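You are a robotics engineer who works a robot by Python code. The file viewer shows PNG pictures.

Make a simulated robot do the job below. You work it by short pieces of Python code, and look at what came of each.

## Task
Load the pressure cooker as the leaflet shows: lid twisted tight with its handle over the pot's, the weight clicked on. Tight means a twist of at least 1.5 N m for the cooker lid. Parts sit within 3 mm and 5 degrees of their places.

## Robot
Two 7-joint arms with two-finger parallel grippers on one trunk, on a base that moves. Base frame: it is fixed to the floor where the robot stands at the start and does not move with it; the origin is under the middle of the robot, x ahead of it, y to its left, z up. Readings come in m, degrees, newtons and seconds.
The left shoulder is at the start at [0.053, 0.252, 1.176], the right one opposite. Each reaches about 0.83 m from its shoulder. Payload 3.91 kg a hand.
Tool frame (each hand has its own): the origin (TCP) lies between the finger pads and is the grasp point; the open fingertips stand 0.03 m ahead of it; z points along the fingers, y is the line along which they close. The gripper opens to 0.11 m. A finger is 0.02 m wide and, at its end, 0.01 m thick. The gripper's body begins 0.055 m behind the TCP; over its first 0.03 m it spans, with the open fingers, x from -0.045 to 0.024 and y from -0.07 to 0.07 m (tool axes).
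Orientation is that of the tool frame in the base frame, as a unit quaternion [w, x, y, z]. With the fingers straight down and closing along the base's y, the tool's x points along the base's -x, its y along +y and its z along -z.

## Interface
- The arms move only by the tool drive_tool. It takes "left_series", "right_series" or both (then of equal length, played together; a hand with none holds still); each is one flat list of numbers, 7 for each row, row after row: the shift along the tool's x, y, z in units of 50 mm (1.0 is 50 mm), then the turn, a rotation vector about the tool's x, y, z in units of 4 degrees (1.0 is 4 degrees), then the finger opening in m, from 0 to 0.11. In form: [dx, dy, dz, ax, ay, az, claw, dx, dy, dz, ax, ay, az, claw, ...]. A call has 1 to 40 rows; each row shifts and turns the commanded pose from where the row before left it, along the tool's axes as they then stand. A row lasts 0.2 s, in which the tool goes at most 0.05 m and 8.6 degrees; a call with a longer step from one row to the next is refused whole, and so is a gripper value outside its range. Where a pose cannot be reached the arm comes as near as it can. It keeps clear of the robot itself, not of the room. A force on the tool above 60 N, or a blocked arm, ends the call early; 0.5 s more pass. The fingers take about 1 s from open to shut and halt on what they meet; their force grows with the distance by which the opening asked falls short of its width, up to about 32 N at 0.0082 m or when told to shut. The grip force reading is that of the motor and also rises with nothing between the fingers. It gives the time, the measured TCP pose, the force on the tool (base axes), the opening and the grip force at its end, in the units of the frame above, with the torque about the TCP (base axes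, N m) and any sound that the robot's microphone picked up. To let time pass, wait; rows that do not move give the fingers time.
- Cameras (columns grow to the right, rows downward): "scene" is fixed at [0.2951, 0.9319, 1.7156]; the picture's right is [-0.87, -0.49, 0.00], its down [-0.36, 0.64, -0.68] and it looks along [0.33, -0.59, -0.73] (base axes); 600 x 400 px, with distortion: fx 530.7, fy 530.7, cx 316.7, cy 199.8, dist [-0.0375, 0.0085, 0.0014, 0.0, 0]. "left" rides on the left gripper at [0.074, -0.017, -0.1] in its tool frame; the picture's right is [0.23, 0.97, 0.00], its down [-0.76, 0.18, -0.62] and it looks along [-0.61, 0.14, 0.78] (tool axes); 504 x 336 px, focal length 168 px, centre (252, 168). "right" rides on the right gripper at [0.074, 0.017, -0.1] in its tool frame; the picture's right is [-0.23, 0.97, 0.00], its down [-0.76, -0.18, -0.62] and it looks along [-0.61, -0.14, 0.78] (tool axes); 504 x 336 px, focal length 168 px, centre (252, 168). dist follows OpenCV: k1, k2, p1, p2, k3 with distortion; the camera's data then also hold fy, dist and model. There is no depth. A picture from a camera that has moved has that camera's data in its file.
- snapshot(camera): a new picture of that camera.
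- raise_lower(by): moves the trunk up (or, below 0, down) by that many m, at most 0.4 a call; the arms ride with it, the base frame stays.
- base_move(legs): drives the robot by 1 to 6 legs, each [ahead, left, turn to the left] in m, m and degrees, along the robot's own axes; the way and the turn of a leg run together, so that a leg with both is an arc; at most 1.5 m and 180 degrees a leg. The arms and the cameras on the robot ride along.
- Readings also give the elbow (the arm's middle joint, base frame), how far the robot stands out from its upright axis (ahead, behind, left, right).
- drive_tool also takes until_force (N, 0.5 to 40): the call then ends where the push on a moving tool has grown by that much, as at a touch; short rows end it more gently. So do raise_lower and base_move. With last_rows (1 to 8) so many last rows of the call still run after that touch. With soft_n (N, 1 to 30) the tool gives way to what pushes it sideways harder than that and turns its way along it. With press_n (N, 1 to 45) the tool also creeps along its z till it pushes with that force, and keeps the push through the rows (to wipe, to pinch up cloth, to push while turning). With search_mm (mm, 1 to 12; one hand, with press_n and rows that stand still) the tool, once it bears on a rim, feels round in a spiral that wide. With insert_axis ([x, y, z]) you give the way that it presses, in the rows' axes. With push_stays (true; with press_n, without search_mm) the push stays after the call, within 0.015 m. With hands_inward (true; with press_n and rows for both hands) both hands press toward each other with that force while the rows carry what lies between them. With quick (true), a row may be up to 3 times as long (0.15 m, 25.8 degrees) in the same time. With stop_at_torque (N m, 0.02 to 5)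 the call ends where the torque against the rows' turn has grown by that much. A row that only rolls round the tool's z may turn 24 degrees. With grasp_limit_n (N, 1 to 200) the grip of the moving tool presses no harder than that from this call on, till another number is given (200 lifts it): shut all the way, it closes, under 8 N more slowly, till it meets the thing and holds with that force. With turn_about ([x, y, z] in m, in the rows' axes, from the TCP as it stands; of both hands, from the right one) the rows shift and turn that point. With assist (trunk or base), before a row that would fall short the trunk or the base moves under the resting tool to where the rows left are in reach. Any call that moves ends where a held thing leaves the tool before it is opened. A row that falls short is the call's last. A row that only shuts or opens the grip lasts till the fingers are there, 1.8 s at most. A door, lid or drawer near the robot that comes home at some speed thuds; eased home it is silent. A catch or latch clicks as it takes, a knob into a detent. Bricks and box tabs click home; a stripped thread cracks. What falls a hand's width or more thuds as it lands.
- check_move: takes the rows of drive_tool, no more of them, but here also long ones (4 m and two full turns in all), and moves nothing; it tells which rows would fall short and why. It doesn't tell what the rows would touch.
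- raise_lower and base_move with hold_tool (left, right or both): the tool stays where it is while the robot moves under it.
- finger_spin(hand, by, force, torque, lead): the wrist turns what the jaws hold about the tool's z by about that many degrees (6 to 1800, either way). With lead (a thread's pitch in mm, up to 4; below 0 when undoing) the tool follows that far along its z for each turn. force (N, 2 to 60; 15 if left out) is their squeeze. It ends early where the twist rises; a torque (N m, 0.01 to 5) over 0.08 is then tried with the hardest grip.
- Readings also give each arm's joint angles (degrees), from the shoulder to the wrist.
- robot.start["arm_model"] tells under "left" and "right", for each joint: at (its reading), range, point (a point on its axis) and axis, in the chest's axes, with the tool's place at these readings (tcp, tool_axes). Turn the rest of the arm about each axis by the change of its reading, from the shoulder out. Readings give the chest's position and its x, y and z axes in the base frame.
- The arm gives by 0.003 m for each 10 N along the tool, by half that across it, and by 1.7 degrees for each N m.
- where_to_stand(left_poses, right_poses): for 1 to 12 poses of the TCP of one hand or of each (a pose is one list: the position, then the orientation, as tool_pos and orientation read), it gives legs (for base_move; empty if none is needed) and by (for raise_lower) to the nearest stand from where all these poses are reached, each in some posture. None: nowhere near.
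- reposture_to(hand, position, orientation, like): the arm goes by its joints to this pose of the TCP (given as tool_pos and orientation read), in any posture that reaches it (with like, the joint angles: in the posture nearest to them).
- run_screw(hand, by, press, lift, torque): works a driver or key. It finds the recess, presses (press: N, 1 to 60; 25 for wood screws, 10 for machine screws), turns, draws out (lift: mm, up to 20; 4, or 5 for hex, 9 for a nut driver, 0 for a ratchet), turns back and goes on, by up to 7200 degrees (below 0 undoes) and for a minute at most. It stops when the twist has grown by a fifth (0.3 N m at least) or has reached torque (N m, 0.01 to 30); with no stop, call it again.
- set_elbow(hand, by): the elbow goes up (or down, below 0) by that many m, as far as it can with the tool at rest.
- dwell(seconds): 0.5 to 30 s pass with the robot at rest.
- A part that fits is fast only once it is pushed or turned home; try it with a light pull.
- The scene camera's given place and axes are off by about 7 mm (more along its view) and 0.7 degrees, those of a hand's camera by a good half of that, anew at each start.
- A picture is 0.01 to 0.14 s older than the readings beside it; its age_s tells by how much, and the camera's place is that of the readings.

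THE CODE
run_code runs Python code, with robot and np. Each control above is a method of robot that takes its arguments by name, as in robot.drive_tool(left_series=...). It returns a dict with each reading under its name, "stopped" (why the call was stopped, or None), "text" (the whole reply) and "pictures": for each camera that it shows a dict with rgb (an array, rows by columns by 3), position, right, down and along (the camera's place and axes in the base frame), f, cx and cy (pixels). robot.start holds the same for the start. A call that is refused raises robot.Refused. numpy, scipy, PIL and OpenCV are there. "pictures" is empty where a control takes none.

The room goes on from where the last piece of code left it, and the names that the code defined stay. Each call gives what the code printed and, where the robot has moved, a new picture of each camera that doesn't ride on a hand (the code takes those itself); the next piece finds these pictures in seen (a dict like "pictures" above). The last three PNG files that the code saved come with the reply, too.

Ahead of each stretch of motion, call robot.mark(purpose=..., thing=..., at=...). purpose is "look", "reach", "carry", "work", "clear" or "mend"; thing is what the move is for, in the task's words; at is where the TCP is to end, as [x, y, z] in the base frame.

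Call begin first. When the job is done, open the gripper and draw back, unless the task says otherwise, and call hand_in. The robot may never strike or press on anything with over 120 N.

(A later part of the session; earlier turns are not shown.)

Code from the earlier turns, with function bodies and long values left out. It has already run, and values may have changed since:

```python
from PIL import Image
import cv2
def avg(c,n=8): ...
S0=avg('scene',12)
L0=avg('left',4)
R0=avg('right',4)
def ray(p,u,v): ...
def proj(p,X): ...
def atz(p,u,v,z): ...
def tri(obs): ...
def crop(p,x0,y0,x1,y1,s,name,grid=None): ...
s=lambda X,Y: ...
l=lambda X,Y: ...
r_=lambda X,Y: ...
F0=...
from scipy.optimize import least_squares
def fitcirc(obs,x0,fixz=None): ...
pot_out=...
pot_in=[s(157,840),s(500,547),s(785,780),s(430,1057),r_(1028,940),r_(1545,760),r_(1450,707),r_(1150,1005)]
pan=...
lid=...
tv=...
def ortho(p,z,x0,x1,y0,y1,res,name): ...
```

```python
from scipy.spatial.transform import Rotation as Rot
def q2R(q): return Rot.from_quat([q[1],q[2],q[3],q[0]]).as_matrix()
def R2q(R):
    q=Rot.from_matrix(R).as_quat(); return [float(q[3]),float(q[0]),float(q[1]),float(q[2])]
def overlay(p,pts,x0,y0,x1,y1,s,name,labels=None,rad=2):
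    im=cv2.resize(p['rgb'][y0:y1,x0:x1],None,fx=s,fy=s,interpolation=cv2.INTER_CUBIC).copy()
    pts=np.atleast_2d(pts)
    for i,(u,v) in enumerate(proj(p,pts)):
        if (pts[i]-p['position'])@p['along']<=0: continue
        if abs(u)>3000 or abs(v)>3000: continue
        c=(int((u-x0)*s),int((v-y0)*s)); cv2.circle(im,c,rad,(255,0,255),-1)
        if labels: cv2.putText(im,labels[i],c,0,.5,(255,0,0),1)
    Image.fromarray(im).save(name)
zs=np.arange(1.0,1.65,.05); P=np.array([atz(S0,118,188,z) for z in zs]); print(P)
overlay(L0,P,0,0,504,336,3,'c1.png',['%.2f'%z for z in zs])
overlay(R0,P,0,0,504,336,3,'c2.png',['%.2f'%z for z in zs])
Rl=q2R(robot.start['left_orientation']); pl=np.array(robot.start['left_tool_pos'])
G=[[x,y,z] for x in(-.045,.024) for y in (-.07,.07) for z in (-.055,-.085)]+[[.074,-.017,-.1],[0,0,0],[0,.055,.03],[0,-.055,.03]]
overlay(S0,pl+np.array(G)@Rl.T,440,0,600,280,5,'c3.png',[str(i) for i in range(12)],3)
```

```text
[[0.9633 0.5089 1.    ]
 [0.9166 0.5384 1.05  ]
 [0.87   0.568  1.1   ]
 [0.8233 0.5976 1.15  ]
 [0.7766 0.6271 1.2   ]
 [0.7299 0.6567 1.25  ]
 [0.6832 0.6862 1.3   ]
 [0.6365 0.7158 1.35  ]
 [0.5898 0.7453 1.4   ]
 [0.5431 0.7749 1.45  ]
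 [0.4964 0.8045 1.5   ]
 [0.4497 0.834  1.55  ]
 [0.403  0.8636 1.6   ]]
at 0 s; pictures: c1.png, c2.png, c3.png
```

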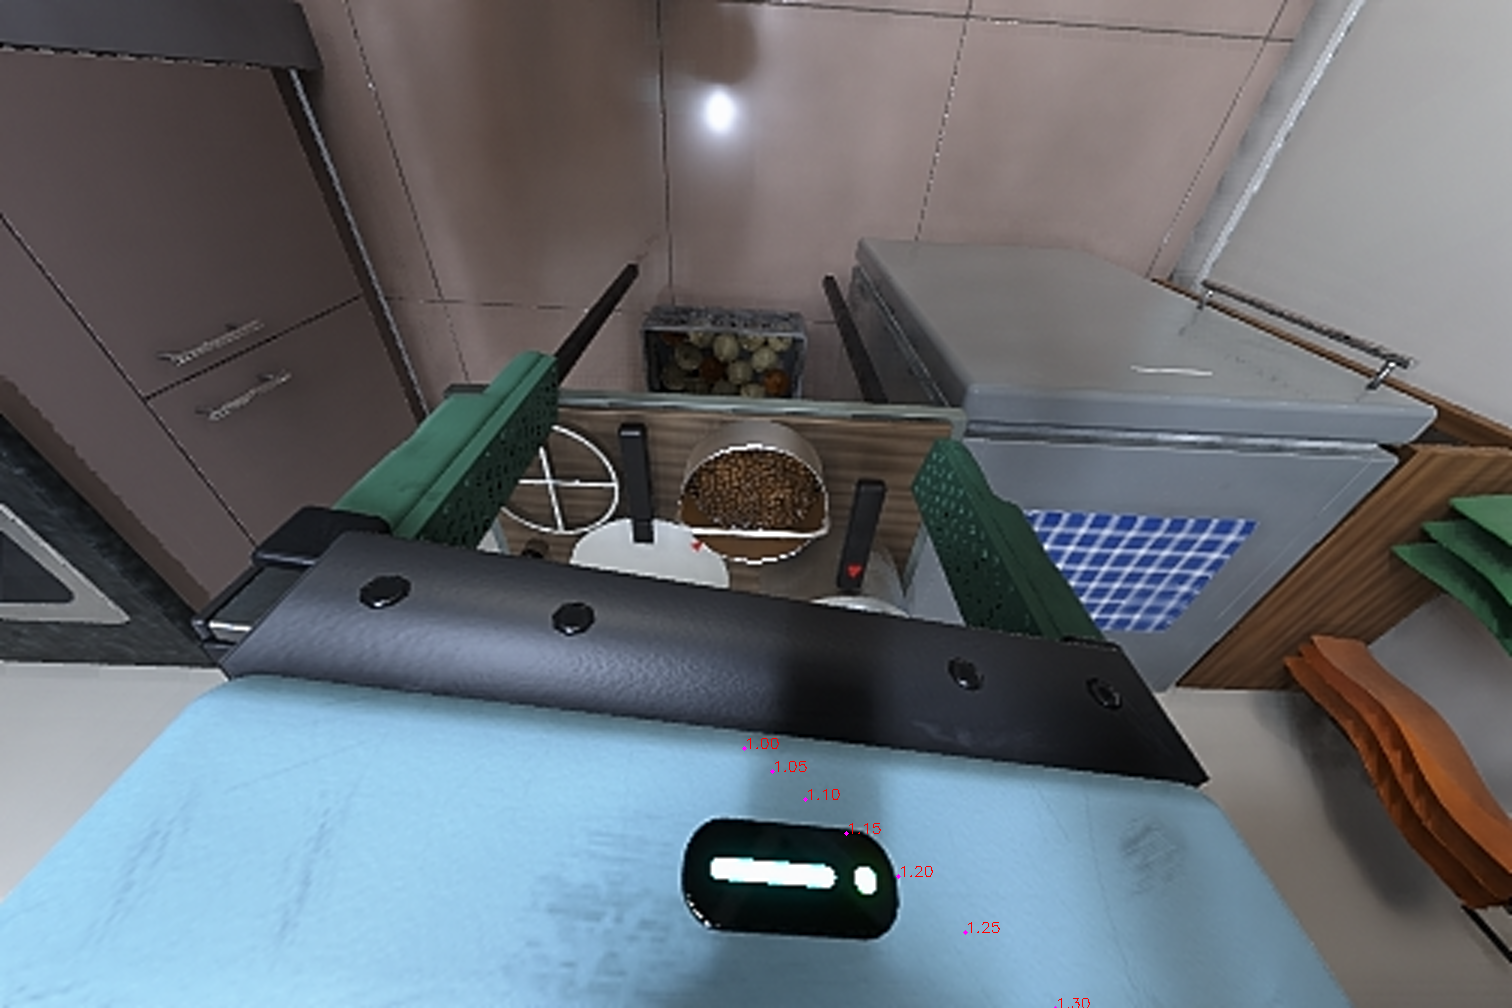

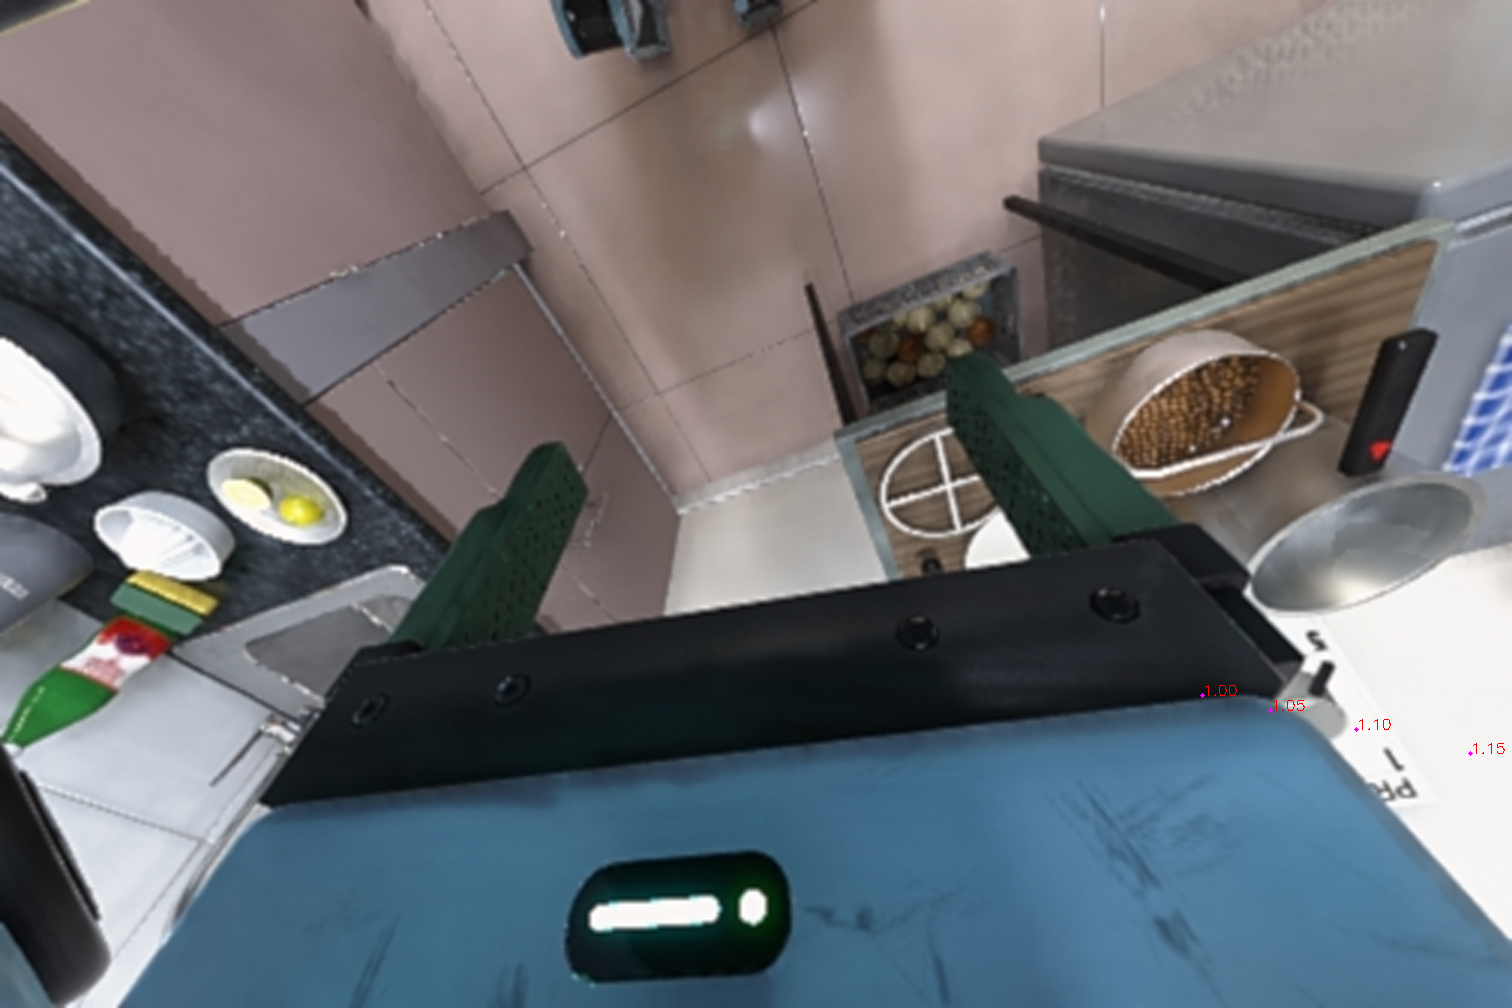

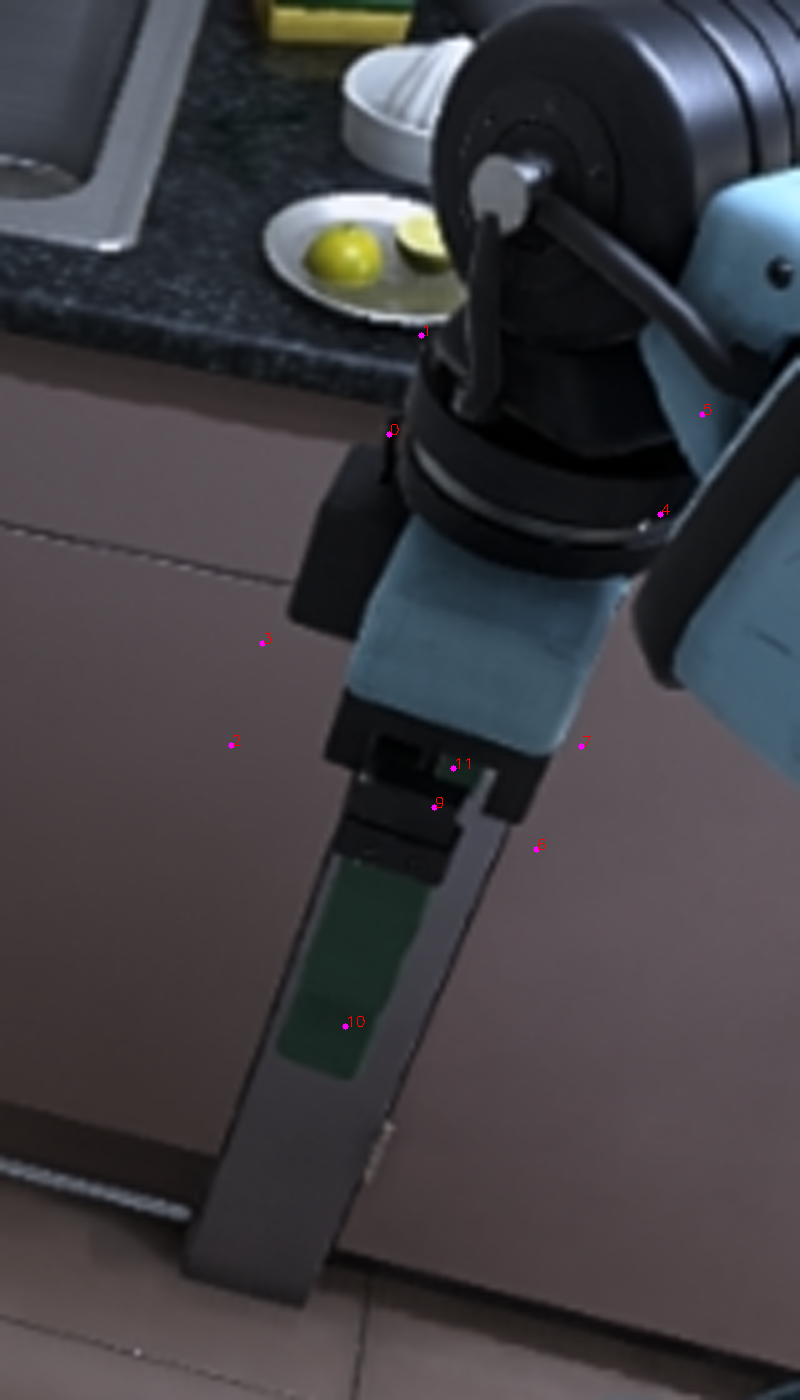

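```python
AM=robot.start['arm_model']
def Rz(a): return Rot.from_euler('z',a,degrees=True).as_matrix()
def Ry(a): return Rot.from_euler('y',a,degrees=True).as_matrix()
def Rx(a): return Rot.from_euler('x',a,degrees=True).as_matrix()
def DOWN(psi,lean=0): return Rz(psi)@Ry(-lean)@np.diag([-1.,1,-1])
def U(a): return np.array([np.cos(np.radians(a)),np.sin(np.radians(a)),0])
def fk(h,q):
    m=AM[h]; R=np.eye(3); t=np.zeros(3); pts=[]
    for i in range(7):
        p=np.array(m['point'][i]); a=np.array(m['axis'][i]); a=a/np.linalg.norm(a)
        pts.append(R@p+t)
        Ri=cv2.Rodrigues(a*np.radians(q[i]-m['at'][i]))[0]
        t=R@(p-Ri@p)+t; R=R@Ri
    return R@np.array(m['tcp'])+t, R@np.array(m['tool_axes']).T, np.array(pts)
C0=np.array(robot.start['chest position']); CA0=np.array(robot.start['chest axes']).T
def chest(b): return Rz(b[2])@C0+np.array([b[0],b[1],0]), Rz(b[2])@CA0
def fkw(h,q,ch):
    p,R,pts=fk(h,q); return ch[1]@p+ch[0], ch[1]@R, pts@ch[1].T+ch[0]
print(fkw('left',AM['left']['at'],chest([0,0,0])))
def ik(h,p,R,ch,q0,w=1e-4):
    rg=np.array(AM[h]['range']); q0=np.clip(q0,rg[:,0]+3.1,rg[:,1]-3.1)
    def f(q):
        pp,RR,_=fkw(h,q,ch); return np.r_[pp-p,.2*cv2.Rodrigues(RR@R.T)[0].ravel(),w*np.radians(q-q0)*10]
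    r=least_squares(f,q0,bounds=(rg[:,0]+3,rg[:,1]-3),max_nfev=60); return r.x,np.linalg.norm(r.fun[:6])
print('foot',atz(S0,513,372,.02),atz(R0,655/3,57/3,.02))
# rail width
for u,v in [(345,530),(1110,645),(220,675),(1208,782)]:
    o,d=ray(L0,u/3,v/3); o=Rl.T@(o-pl); d=Rl.T@d; print('rail',o+d*(.024-o[0])/d[0])
PC=np.array([.688,.559,0]); Z=np.array([0,0,1.])
RP={'triv':(np.array([.605,.207,.918])+.02*U(10),DOWN(10)),'trivup':(PC+.02*U(10)+1.08*Z,DOWN(10)),'trivin':(PC+.02*U(10)+.92*Z,DOWN(10)),
'pan':(np.array([.56,.432,.995]),DOWN(100)),'panup':(PC+1.16*Z,DOWN(100)),'panin':(PC+1.02*Z,DOWN(100)),
'lid':(np.array([.733,.33,.925])+.122*U(190),DOWN(10)),'lidon':(PC+.122*U(235)+1.04*Z,DOWN(55)),'lidt':(PC+.122*U(185)+1.04*Z,DOWN(5)),
'wt':(np.array([.725,.182,.925]),DOWN(10)),'wton':(PC+1.07*Z,DOWN(40))}
LP=(PC+.21*U(190)+.985*Z,DOWN(10,70))
print(robot.where_to_stand(left_poses=[list(map(float,LP[0]))+R2q(LP[1])],right_poses=[list(map(float,p))+R2q(R) for p,R in RP.values()])['text'])
for b in [(0.17,0.32,30),(0.15,0.35,25),(0.14,0.33,35)]:
    ch=chest(b); q=np.array(AM['right']['at']); print(b)
    for k,(p,R) in RP.items():
        q,e=ik('right',p,R,ch,q); print('  ',k,q.round(0),round(e,4),fkw('right',q,ch)[2][3])
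    for q0 in [AM['left']['at'],[-20,30,0,120,0,0,0],[-20,30,0,120,90,-50,90]]:
        q,e=ik('left',*LP,ch,np.array(q0,float)); print('   L',q.round(0),round(e,4),fkw('left',q,ch)[2][3])
```

```text
(array([0.3032, 0.3739, 1.2594]), array([[-1.    , -0.    ,  0.0001],
       [ 0.    ,  1.    , -0.0001],
       [-0.0001, -0.0001, -1.    ]]), array([[0.0527, 0.1825, 1.1766],
       [0.0527, 0.2525, 1.1766],
       [0.0443, 0.3373, 1.2286],
       [0.0499, 0.5287, 1.3647],
       [0.137 , 0.4928, 1.4057],
       [0.3032, 0.374 , 1.4494],
       [0.3032, 0.374 , 1.3944]]))
foot [ 0.1017 -0.076   0.02  ] [ 0.1033 -0.1111  0.02  ]
rail [ 0.024  -0.0559 -0.0544]
rail [ 0.024   0.0477 -0.0531]
rail [ 0.024  -0.0548 -0.0734]
rail [ 0.024   0.0491 -0.0723]
legs: [[0.15, 0.45, 0.0], [0.0, 0.0, 30.0]]
by: 0.0
(0.17, 0.32, 30)
   triv [ 106.   76.  -97.  135. -101.   81. -101.] 0.0 [ 0.5917 -0.0922  1.1596]
   trivup [ 121.   11.  -86.   64.  -85.   98. -107.] 0.0 [0.6431 0.264  1.2245]
   trivin [ 107.   12.  -92.   65.  -94.   85. -106.] 0.0 [0.6458 0.2615 1.1401]
   pan [ 113.   32.  -88.  120.  -89.   91. -163.] 0.0 [0.6751 0.1456 1.1773]
   panup [ 121.   14.  -73.   80.  -90.  107. -169.] 0.0664 [0.6493 0.2449 1.2342]
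   panin [ 121.   17.  -97.   86.  -90.   84. -169.] 0.0559 [0.6561 0.2322 1.2199]
   lid [ 112.   56. -102.  129.  -98.   81.  -87.] 0.0 [0.6527 0.0074 1.1686]
   lidon [ 121.   30.  -91.  106.  -82.   91. -129.] 0.0 [0.6719 0.1552 1.2182]
   lidt [122.  13. -93.  94. -81.  89. -74.] 0.0 [0.6477 0.2505 1.2311]
   wt [ 114.   76. -103.  116.  -95.   80. -120.] 0.0 [ 0.5932 -0.0911  1.1731]
   wton [ 123.   13.  -92.   70.  -80.   94. -132.] 0.0 [0.6454 0.2541 1.2357]
   L [-63. 144.  58. 141.  -4. -67. 109.] 0.0756 [0.2484 0.859  1.1819]
   L [ -2. -20. -38. 141. -24. -55. -13.] 0.0095 [0.0608 0.3973 0.889 ]
   L [ 20.   3. -50. 141. -31. -72.  21.] 0.0095 [0.0925 0.5639 0.8424]
(0.15, 0.35, 25)
   triv [ 106.   73.  -96.  128.  -99.   81. -109.] 0.0 [ 0.5473 -0.0841  1.1587]
   trivup [ 121.    7.  -87.   58.  -85.   98. -113.] 0.0 [0.6084 0.2735 1.2252]
   trivin [ 107.    8.  -92.   60.  -94.   85. -113.] 0.0 [0.6113 0.2707 1.1404]
   pan [ 112.   32.  -87.  118.  -90.   92. -169.] 0.002 [0.638  0.1341 1.173 ]
   panup [ 123.   13.  -75.   80.  -90.  104. -169.] 0.0829 [0.618  0.2388 1.2409]
   panin [ 124.   15. -101.   87.  -90.   80. -169.] 0.0704 [0.6218 0.2305 1.2335]
   lid [ 118.   54. -108.  124.  -95.   77.  -95.] 0.0 [0.6092 0.0085 1.1865]
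   lidon [ 124.   29.  -95.  103.  -80.   88. -137.] 0.0 [0.633  0.1507 1.2349]
   lidt [126.  12. -98.  93. -77.  85. -81.] 0.0 [0.6142 0.244  1.2509]
   wt [ 120.   70. -109.  108.  -91.   77. -127.] 0.0 [ 0.5604 -0.0699  1.1843]
   wton [ 125.    9.  -96.   65.  -77.   91. -139.] 0.0 [0.6095 0.2607 1.2463]
   L [-63. 144.  60. 141.  -1. -69. 110.] 0.0861 [0.2754 0.8798 1.1827]
   L [ -2. -20. -41. 141. -32. -56.  -6.] 0.0 [0.0476 0.435  0.8899]
   L [ 24.   5. -54. 141. -36. -78.  28.] 0.0 [0.1117 0.6142 0.8433]
(0.14, 0.33, 35)
   triv [ 107.   86.  -98.  133. -100.   80. -107.] 0.0 [ 0.5598 -0.0856  1.1667]
   trivup [ 121.   20.  -88.   68.  -84.   98. -107.] 0.0 [0.6388 0.2646 1.2265]
   trivin [ 108.   21.  -93.   69.  -93.   84. -107.] 0.0 [0.6419 0.2629 1.146 ]
   pan [ 114.   43.  -90.  122.  -89.   90. -165.] 0.0 [0.6612 0.1403 1.1828]
   panup [ 121.   23.  -72.   83.  -90.  109. -169.] 0.0691 [0.6431 0.2502 1.2293]
   panin [ 122.   26.  -99.   90.  -90.   84. -169.] 0.0588 [0.6482 0.2349 1.2244]
   lid [ 115.   66. -105.  129.  -98.   80.  -92.] 0.0 [0.627  0.0062 1.1748]
   lidon [ 123.   40.  -94.  108.  -82.   90. -132.] 0.0 [0.6583 0.153  1.2236]
   lidt [124.  23. -96.  98. -79.  87. -75.] 0.0 [0.6418 0.2491 1.2385]
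   wt [ 117.   84. -105.  113.  -94.   79. -125.] 0.0 [ 0.5681 -0.0775  1.1731]
   wton [ 124.   22.  -94.   74.  -80.   93. -133.] 0.0 [0.64   0.2547 1.2385]
   L [-63. 144.  63. 141.  -0. -60. 105.] 0.089 [0.1722 0.8732 1.1842]
   L [  6. -20. -41. 134. -23. -59.  -9.] 0.0 [0.0598 0.4205 0.877 ]
   L [ 33.   4. -56. 134. -25. -76.  29.] 0.0 [0.1009 0.6096 0.8511]
at 0 s; pictures: scene
```

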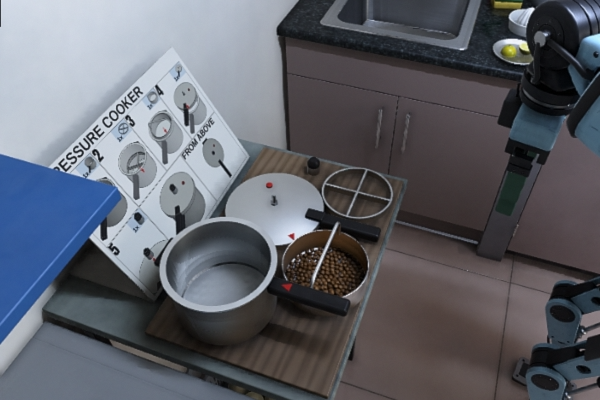

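```python
print('left wall',atz(L0,1270/3,130/3,0))
ST=robot.start
def show(r,hs=('left','right')):
    global ST; ST=r
    print('t',r['t'],'stopped:',r['stopped'])
    for h in hs:
        R=q2R(r[h+'_orientation'])
        print(h,np.array(r[h+'_tool_pos']),'yaw %.1f'%np.degrees(np.arctan2(-R[0,1],R[1,1])),'z',R[:,2],'F',r[h+'_contact_force'],'T',r[h+'_ft_torque'],'w',r[h+'_gripper_width'],'g',r[h+'_grasp_force'],'q',r[h+'_joint angles'],'el',r[h+'_elbow'])
    print({k:v for k,v in r.items() if k not in robot.start}, r['text'].split('\n')[-1])
def pose(h): return np.array(ST[h+'_tool_pos']),q2R(ST[h+'_orientation'])
V={}
def shot(name,c,n=4):
    p=avg(c,n); p['cam']=c
    if c!='scene': p['tp'],p['tR']=pose(c)
    V[name]=p; return p
for n,p,c in [('S0',S0,'scene'),('L0',L0,'left'),('R0',R0,'right')]:
    p['cam']=c; V[n]=p
    if c!='scene': p['tp'],p['tR']=pose(c)
robot.mark(purpose='reach',thing='trivet',at=[0.625,0.21,0.92])
r=robot.base_move(legs=[[0.231,0.315,30]]); show(r); print(r['text'])
R1=shot('R1','right'); L1=shot('L1','left')
crop(R1,0,0,504,336,3,'c1.png'); crop(L1,0,0,504,336,3,'c2.png')
```

```text
left wall [0.0211 1.4484 0.    ]
t 3.5 stopped: None
left [0.214  0.8366 1.2602] yaw 30.3 z [-0.0019 -0.0005 -1.    ] F [0.5, 0.0, -0.3] T [0.02, -0.02, 0.0] w 0.11 g 0.1 q [32.0, 121.9, 24.2, 116.2, 134.4, -102.1, 35.6] el [-0.0841, 0.8414, 1.3627]
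right [0.3681 0.5526 1.2665] yaw 30.0 z [-0.0005  0.0019 -1.    ] F [-0.1, 0.1, -0.3] T [0.0, -0.01, -0.01] w 0.1099 g 0.1 q [139.9, 1.0, -65.8, 94.7, -59.0, 109.5, -74.9] el [0.5523, 0.3376, 1.3381]
{} chest axes: [[0.7984, 0.4624, -0.3858], [-0.5009, 0.8655, 0.0006], [0.3341, 0.1928, 0.9226]]
t: 3.5
left_tool_pos: [0.214, 0.8366, 1.2602]
left_orientation: [-0.001, -0.261, 0.965, 0.0]
left_contact_force: [0.5, 0.0, -0.3]
left_ft_torque: [0.02, -0.02, 0.0]
left_gripper_width: 0.11
left_grasp_force: 0.1
left_joint angles: [32.0, 121.9, 24.2, 116.2, 134.4, -102.1, 35.6]
left_elbow: [-0.0841, 0.8414, 1.3627]
right_tool_pos: [0.3681, 0.5526, 1.2665]
right_orientation: [0.0, -0.259, 0.966, 0.001]
right_contact_force: [-0.1, 0.1, -0.3]
right_ft_torque: [0.0, -0.01, -0.01]
right_gripper_width: 0.1099
right_grasp_force: 0.1
right_joint angles: [139.9, 1.0, -65.8, 94.7, -59.0, 109.5, -74.9]
right_elbow: [0.5523, 0.3376, 1.3381]
trunk travel left (down, up): [-0.436, 0.079]
robot x, y, heading: [0.1413, 0.3643, 30.1]
stands out: [0.416, 0.28, 0.608, 0.318]
chest position: [0.1687, 0.3789, 1.184]
chest axes: [[0.7984, 0.4624, -0.3858], [-0.5009, 0.8655, 0.0006], [0.3341, 0.1928, 0.9226]]
at 3 s; pictures: scene, c1.png, c2.png
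```

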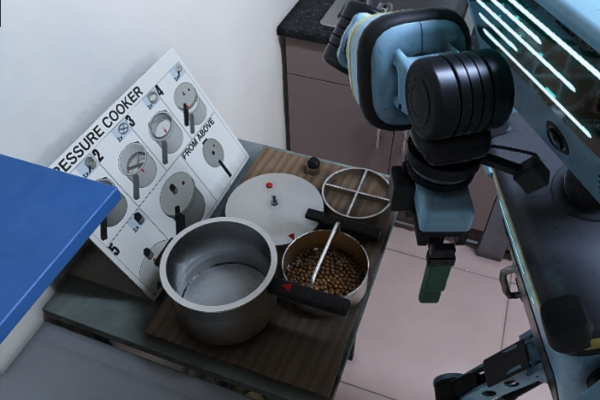

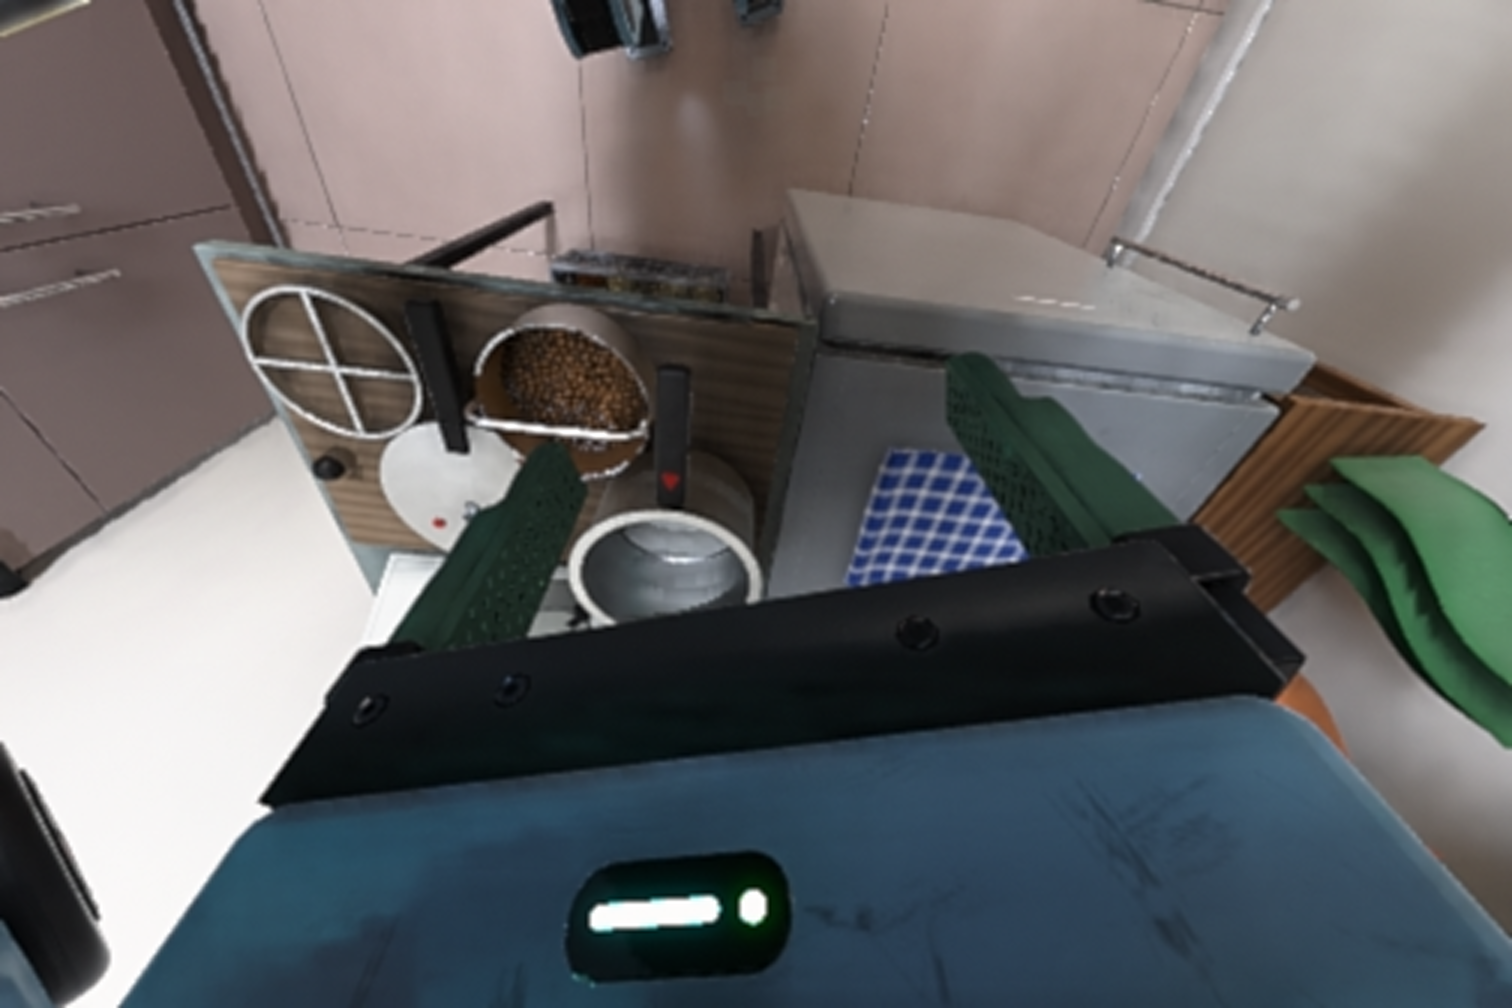

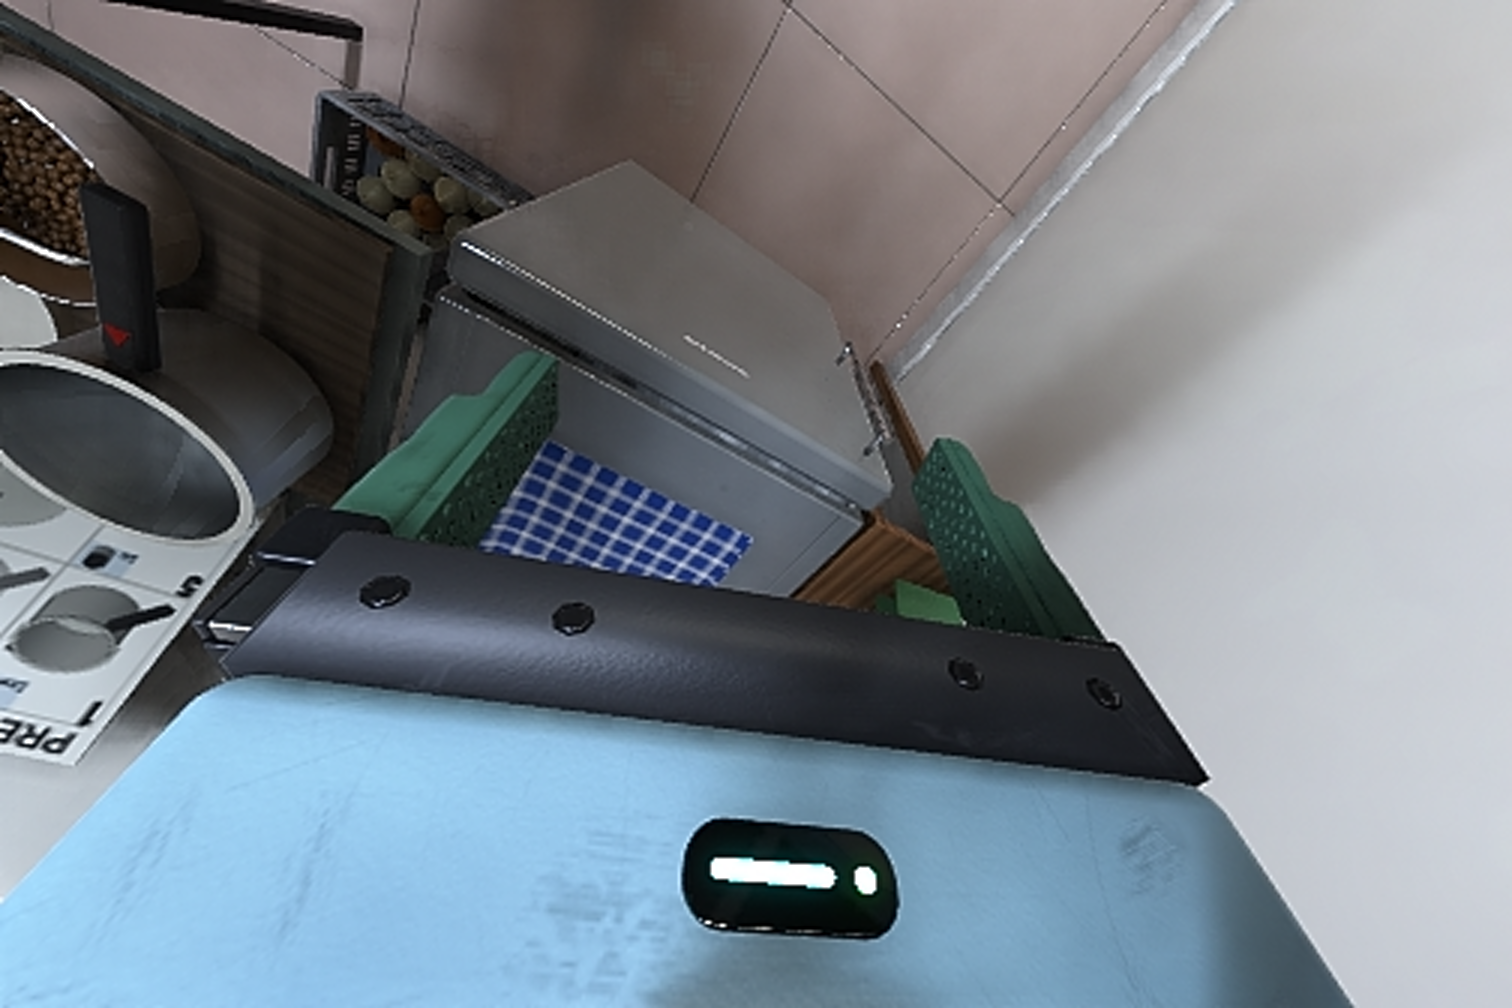

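```python
S1=shot('S1','scene',6)
p,R=pose('right')
G=[[x,y,z] for x in(-.024,.024) for y in (-.052,.052) for z in (-.055,)]+[[.074,.017,-.1],[0,0,0],[0,.055,.03],[0,-.055,.03],[.094,.017,-.1],[.074,.017,-.08]]
overlay(S1,p+np.array(G)@R.T,370,100,570,320,6,'c3.png',[str(i) for i in range(12)],3)
from scipy.spatial.transform import Slerp
from scipy.ndimage import gaussian_filter1d
def path(h,wps,g=None,v=.04,w=7.0,rnd=.025,start=None,n=None,g0=None,ramp=.3):
    """wps: list of (p,R). Smooth rows through them; corners rounded by rnd."""
    p0,R0_=start or pose(h)
    P=[p0]+[np.array(a,float) for a,_ in wps]; Rs=[R0_]+[b for _,b in wps]
    seg=[max(np.linalg.norm(P[i+1]-P[i])/v,np.degrees(Rot.from_matrix(Rs[i].T@Rs[i+1]).magnitude())/w,1e-3) for i in range(len(wps))]
    T=np.r_[0,np.cumsum(seg)]; ts=np.linspace(0,T[-1],600)
    PP=np.stack([np.interp(ts,T,[a[k] for a in P]) for k in range(3)],1)
    if len(wps)>1 and rnd>0:
        sg=rnd/v/T[-1]*600/2; m=min(int(4*sg)+1,598)
        E=np.r_[2*PP[0]-PP[m:0:-1],PP,2*PP[-1]-PP[-2:-m-2:-1]]
        PP=gaussian_filter1d(E,sg,axis=0)[m:-m]; PP[-1]=P[-1]
    sl=Slerp(T,Rot.from_matrix(np.array(Rs)))
    N=n or max(1,int(np.ceil(T[-1]+(2 if T[-1]>1.5 else 0))))
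    sp=np.minimum(1,np.minimum(np.arange(1,N+1),np.arange(N,0,-1))/3.); u=np.clip(np.cumsum(sp)/sp.sum(),0,1)*T[-1]
    g0=ST[h+'_gripper_width'] if g0 is None else g0
    rows=[]; pc,Rc=p0,R0_
    for k,t in enumerate(u):
        pn=np.array([np.interp(t,ts,PP[:,j]) for j in range(3)]); Rn=sl(t).as_matrix()
        gg=float(np.clip(g0+(g-g0)*min(1,(k+1)/max(1,N*.6)),0,.11))
        rows+=list(map(float,Rc.T@(pn-pc)/.05))+list(map(float,np.degrees(Rot.from_matrix(Rc.T@Rn).as_rotvec())/4))+[gg]
        pc,Rc=pn,Rn
    return rows
rows=path('right',[([.54,.33,1.12],DOWN(15)),([.6247,.2105,.985],DOWN(10))],g=.04)
print(len(rows)//7, robot.check_move(right_series=rows)['text'])
```

```text
15 every row is in reach
at 3 s; pictures: scene, c3.png
```

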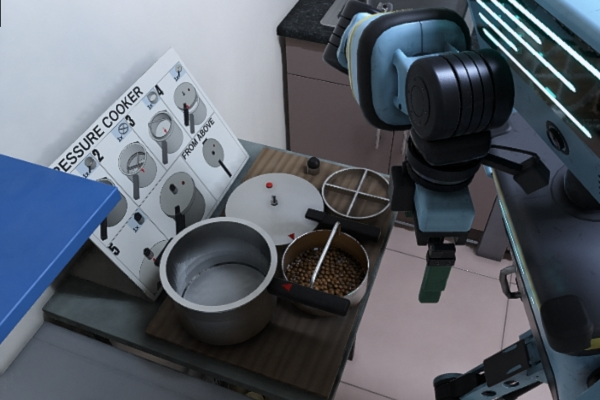

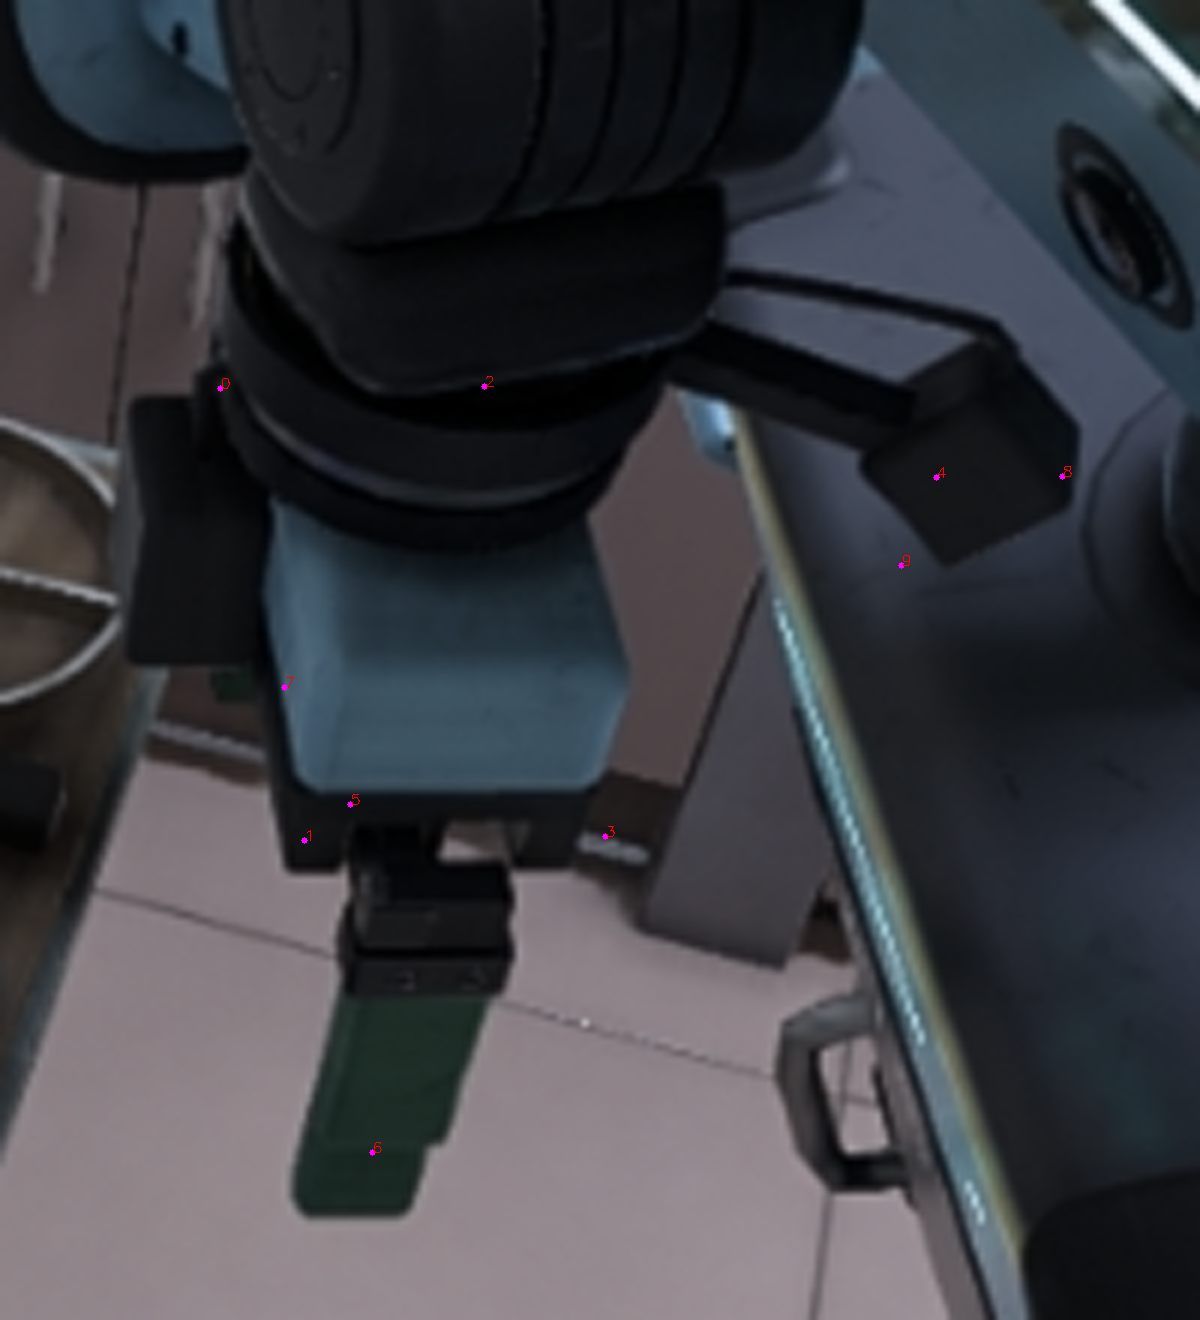

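```python
robot.mark(purpose='reach',thing='trivet',at=[0.625,0.21,0.92])
r=robot.drive_tool(right_series=path('right',[([.58,.27,1.11],DOWN(14))],g=.07)); show(r,['right'])
R2=shot('R2','right'); S2=shot('S2','scene')
r=robot.drive_tool(right_series=path('right',[([.62,.215,1.03],DOWN(10)),([.6247,.2105,.975],DOWN(10))],g=.04)); show(r,['right'])
R3=shot('R3','right'); S3=shot('S3','scene')
crop(R2,0,0,504,336,3,'c1.png'); crop(R3,0,0,504,336,3,'c2.png')
```

```text
t 6.3 stopped: None
right [0.5776 0.2709 1.1104] yaw 14.3 z [ 0.0002 -0.002  -1.    ] F [-0.6, 0.7, -0.2] T [-0.01, 0.01, -0.03] w 0.0709 g 0.1 q [122.7, 70.1, -74.2, 132.8, -69.8, 105.9, -98.2] el [0.5827, -0.0236, 1.2089]
{"right joints allow a turn about the tool's z of": [270.0, -70.0]} chest axes: [[0.7984, 0.4623, -0.3857], [-0.5011, 0.8654, 0.0001], [0.3339, 0.1932, 0.9226]]
t 8.2 stopped: None
right [0.6256 0.2122 0.974 ] yaw 10.0 z [-0.0042  0.0016 -1.    ] F [-0.1, 0.0, 0.3] T [0.05, 0.05, -0.03] w 0.0388 g 0.1 q [103.7, 84.2, -83.0, 131.4, -91.8, 89.2, -112.8] el [0.531, -0.0812, 1.1707]
{"right joints allow a turn about the tool's z of": [280.0, -60.0]} chest axes: [[0.7985, 0.4623, -0.3857], [-0.501, 0.8654, 0.0], [0.3338, 0.1933, 0.9226]]
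at 8 s; pictures: scene, c1.png, c2.png
```

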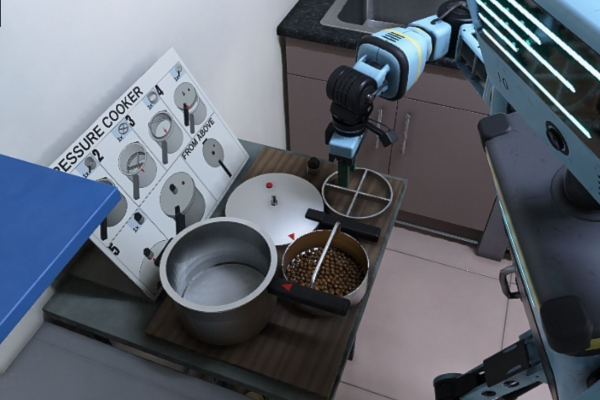

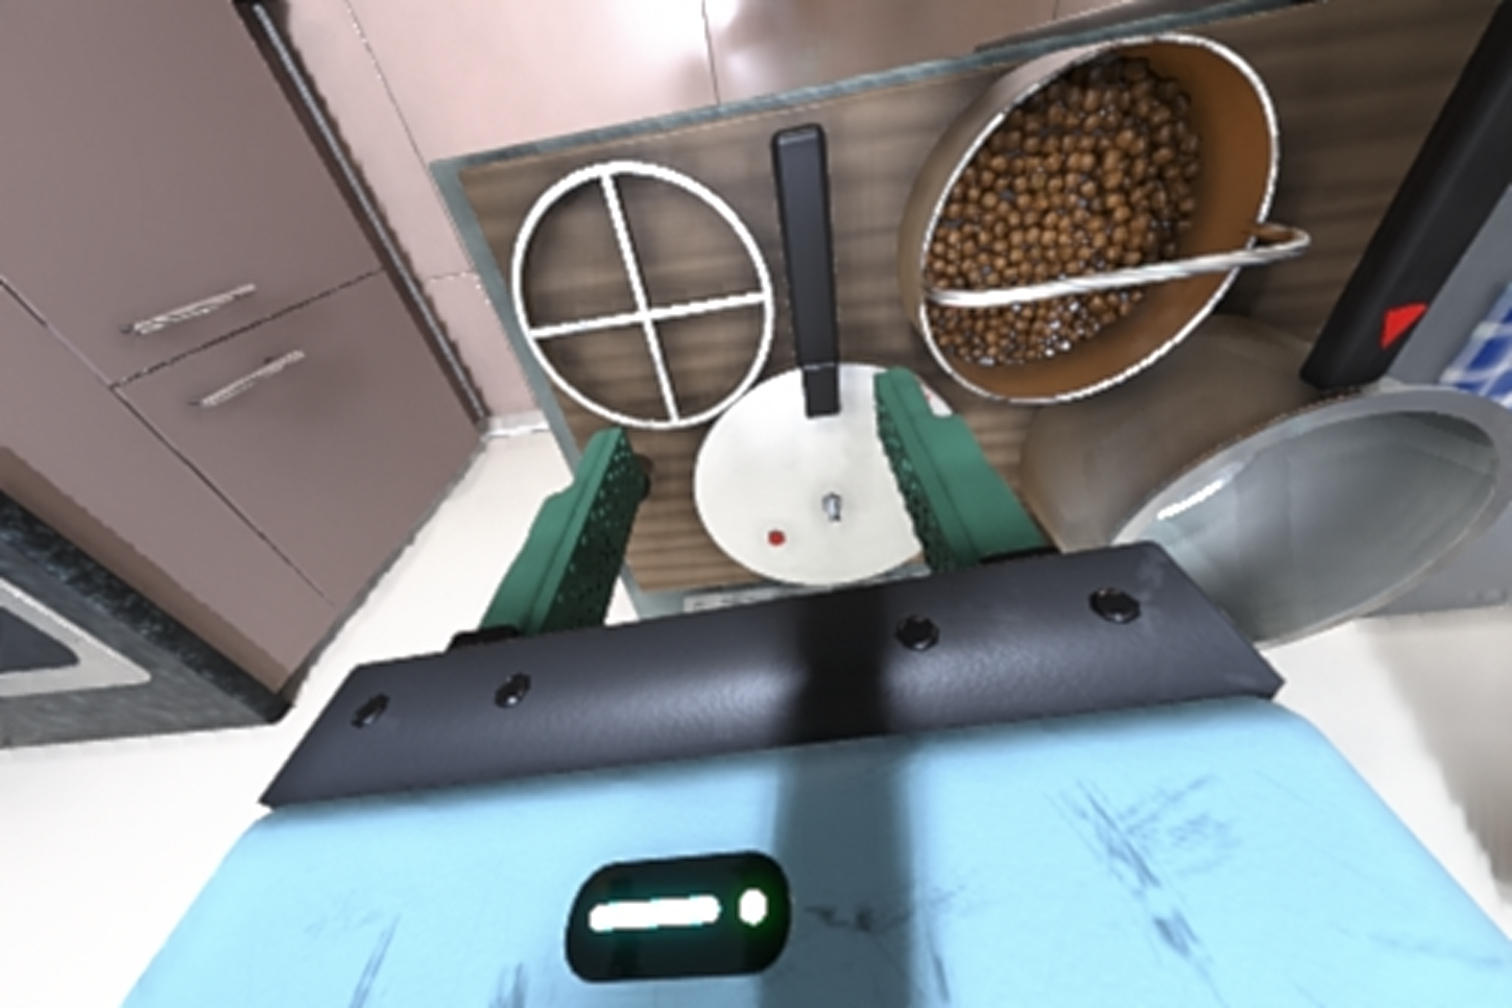

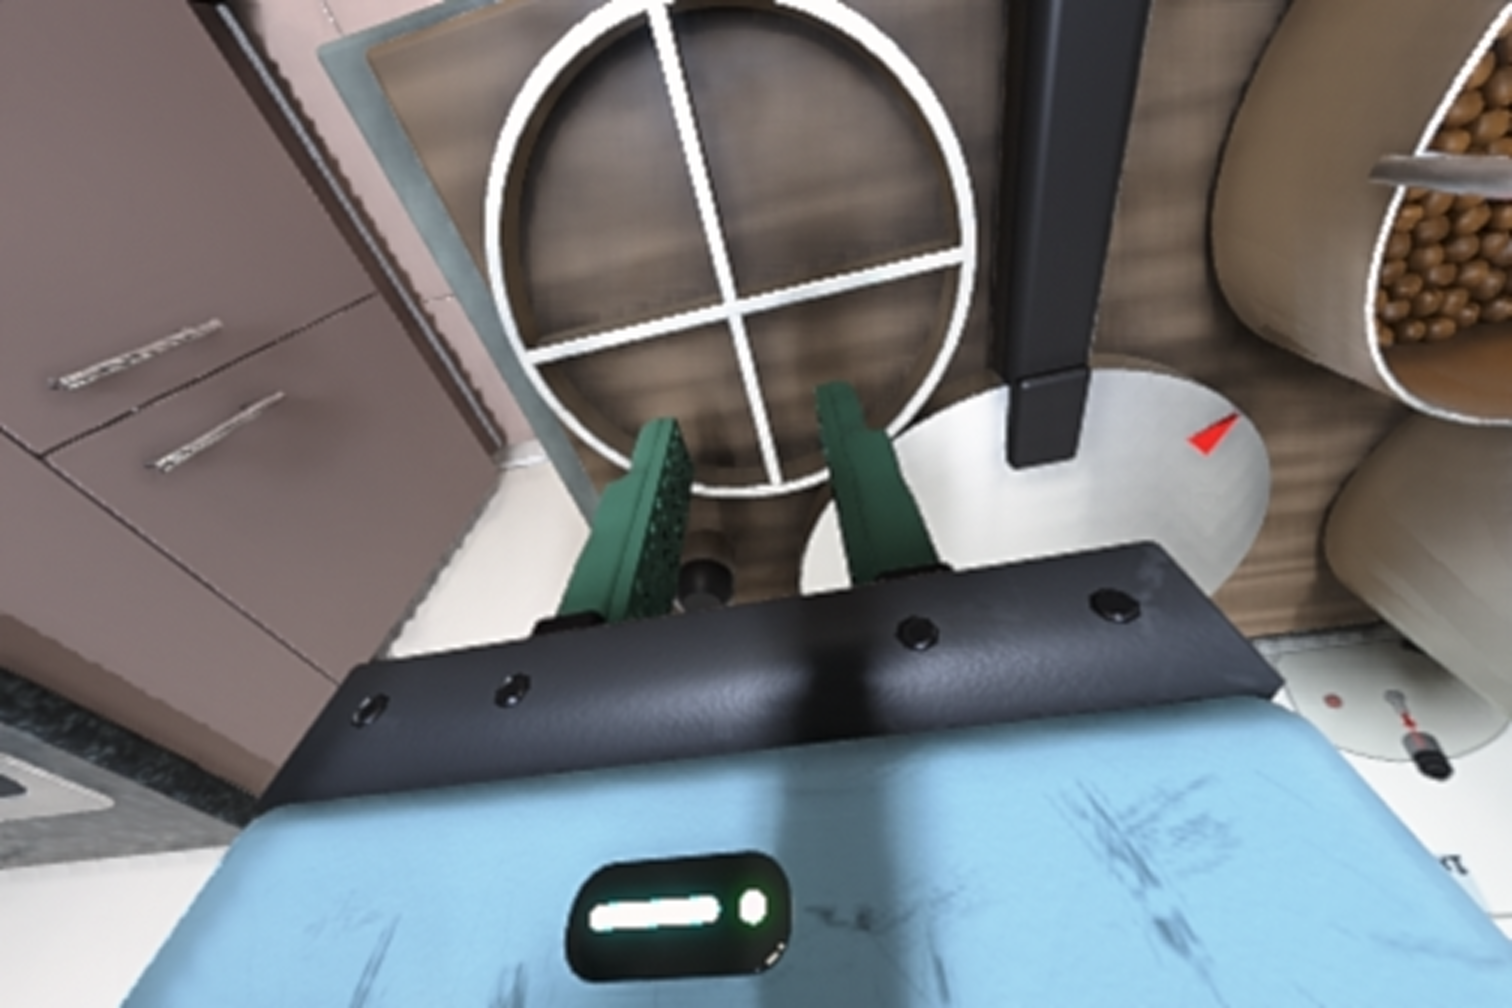

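```python
def redc(p,u,v,rad=8):
    x0,y0=int(u)-rad,int(v)-rad; a=p['rgb'][y0:y0+2*rad+1,x0:x0+2*rad+1].astype(float)
    w=a[...,0]-(a[...,1]+a[...,2])/2; w=np.clip(w-.3*w.max(),0,.5*w.max()); Y,X=np.mgrid[:w.shape[0],:w.shape[1]]
    return x0+(w*X).sum()/w.sum()+.5,y0+(w*Y).sum()/w.sum()+.5
PTS={}
def add(k,vn,u,v,sd=.4): PTS.setdefault(k,{})[vn]=(u,v,sd)
nm={id(S0):'S0',id(L0):'L0',id(R0):'R0'}
for k in ['trivc','triv-x','triv+x','triv-y','triv+y','boardc','boardc2']:
    for p,u,v in F0[k]: add(k,nm[id(p)],u,v,.35 if 'triv' in k else .7)
for vn,d in {'R1':{'trivc':(335,370),'triv-x':(303,290),'triv+x':(362,436),'triv-y':(249,361),'triv+y':(420,378),'boardc':(211,259),'boardc2':(802,325)},
 'R2':{'trivc':(644,316),'triv-x':(604,167),'triv+x':(676,425),'triv-y':(526,336),'triv+y':(770,296),'boardc':(456,171)},
 'R3':{'trivc':(733,308),'triv+x':(777,489),'triv-y':(522,359),'triv+y':(969,253),'boardc':(366,50)},'L1':{'boardc2':(390,250)}}.items():
    for k,(u,v) in d.items(): add(k,vn,u/3,v/3,.4 if 'triv' in k else 1)
for k,X,vs in [('potmark',[.5706,.5385,.9983],['S0','L0','R0','R1','L1','R2']),('lidmark',[.6604,.3815,.9046],['S0','L0','R3']),('valve',[.773,.29,.908],['S0','R1','R2'])]:
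    for vn in vs:
        u,v=proj(V[vn],X)[0]; rad=12 if vn in('R2','R3') else 5
        u,v=redc(V[vn],u,v,rad); u,v=redc(V[vn],u,v,rad); add(k,vn,u,v,.3)
def corr(p,c,e=None):
    """camera with mount correction c (shift, rotvec in its own axes)"""
    A=np.array([p['right'],p['down'],p['along']]).T; u_,_,vt=np.linalg.svd(A); A=u_@vt
    if e is not None: c=c+e
    q=dict(p); q['position']=np.array(p['position'])+A@c[:3]; B=A@cv2.Rodrigues(np.array(c[3:6],float))[0]
    q['right'],q['down'],q['along']=B.T; return q
crop(R3,170,110,330,220,9,'c1.png',10)
crop(R0,120,105,400,230,6,'c2.png',10)
crop(S3,310,100,400,200,10,'c3.png',10)
for nme,(u,v) in dict(a=(370,709),b=(512,690),c=(917,632),d=(1115,605),e=(358,662),f=(1158,541),g=(259,802),h=(1285,684)).items():
    o,d=ray(R2,u/3,v/3); o=R2['tR'].T@(o-R2['tp']); d=R2['tR'].T@d; print(nme,o,o+d*(.024-o[0])/d[0])
for vn in ['R0','R1','R2','R3']:
    p=V[vn]; print(p['tR'].T@(p['position']-p['tp']),p['tR'].T@p['along'],p['tR'].T@p['right'])
```

```text
a [ 0.074   0.0172 -0.1002] [ 0.024  -0.0476 -0.0648]
b [ 0.074   0.0172 -0.1002] [ 0.024  -0.0265 -0.0649]
c [ 0.074   0.0172 -0.1002] [ 0.024   0.0243 -0.0646]
d [ 0.074   0.0172 -0.1002] [ 0.024   0.0452 -0.0647]
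e [ 0.074   0.0172 -0.1002] [ 0.024  -0.0555 -0.0563]
f [ 0.074   0.0172 -0.1002] [ 0.024   0.0541 -0.0567]
g [ 0.074   0.0172 -0.1002] [ 0.024  -0.0554 -0.0755]
h [ 0.074   0.0172 -0.1002] [ 0.024   0.0538 -0.0753]
[ 0.0717  0.016  -0.1015] [-0.6042 -0.1411  0.7842] [-0.2282  0.9736 -0.0007]
[ 0.0736  0.0169 -0.1007] [-0.6072 -0.1417  0.7818] [-0.2266  0.974   0.0005]
[ 0.074   0.0172 -0.1002] [-0.6075 -0.1426  0.7813] [-0.2281  0.9736  0.0003]
[ 0.0726  0.0171 -0.1003] [-0.6077 -0.1435  0.7811] [-0.2265  0.9741  0.0027]
at 8 s; pictures: c1.png, c2.png, c3.png
```

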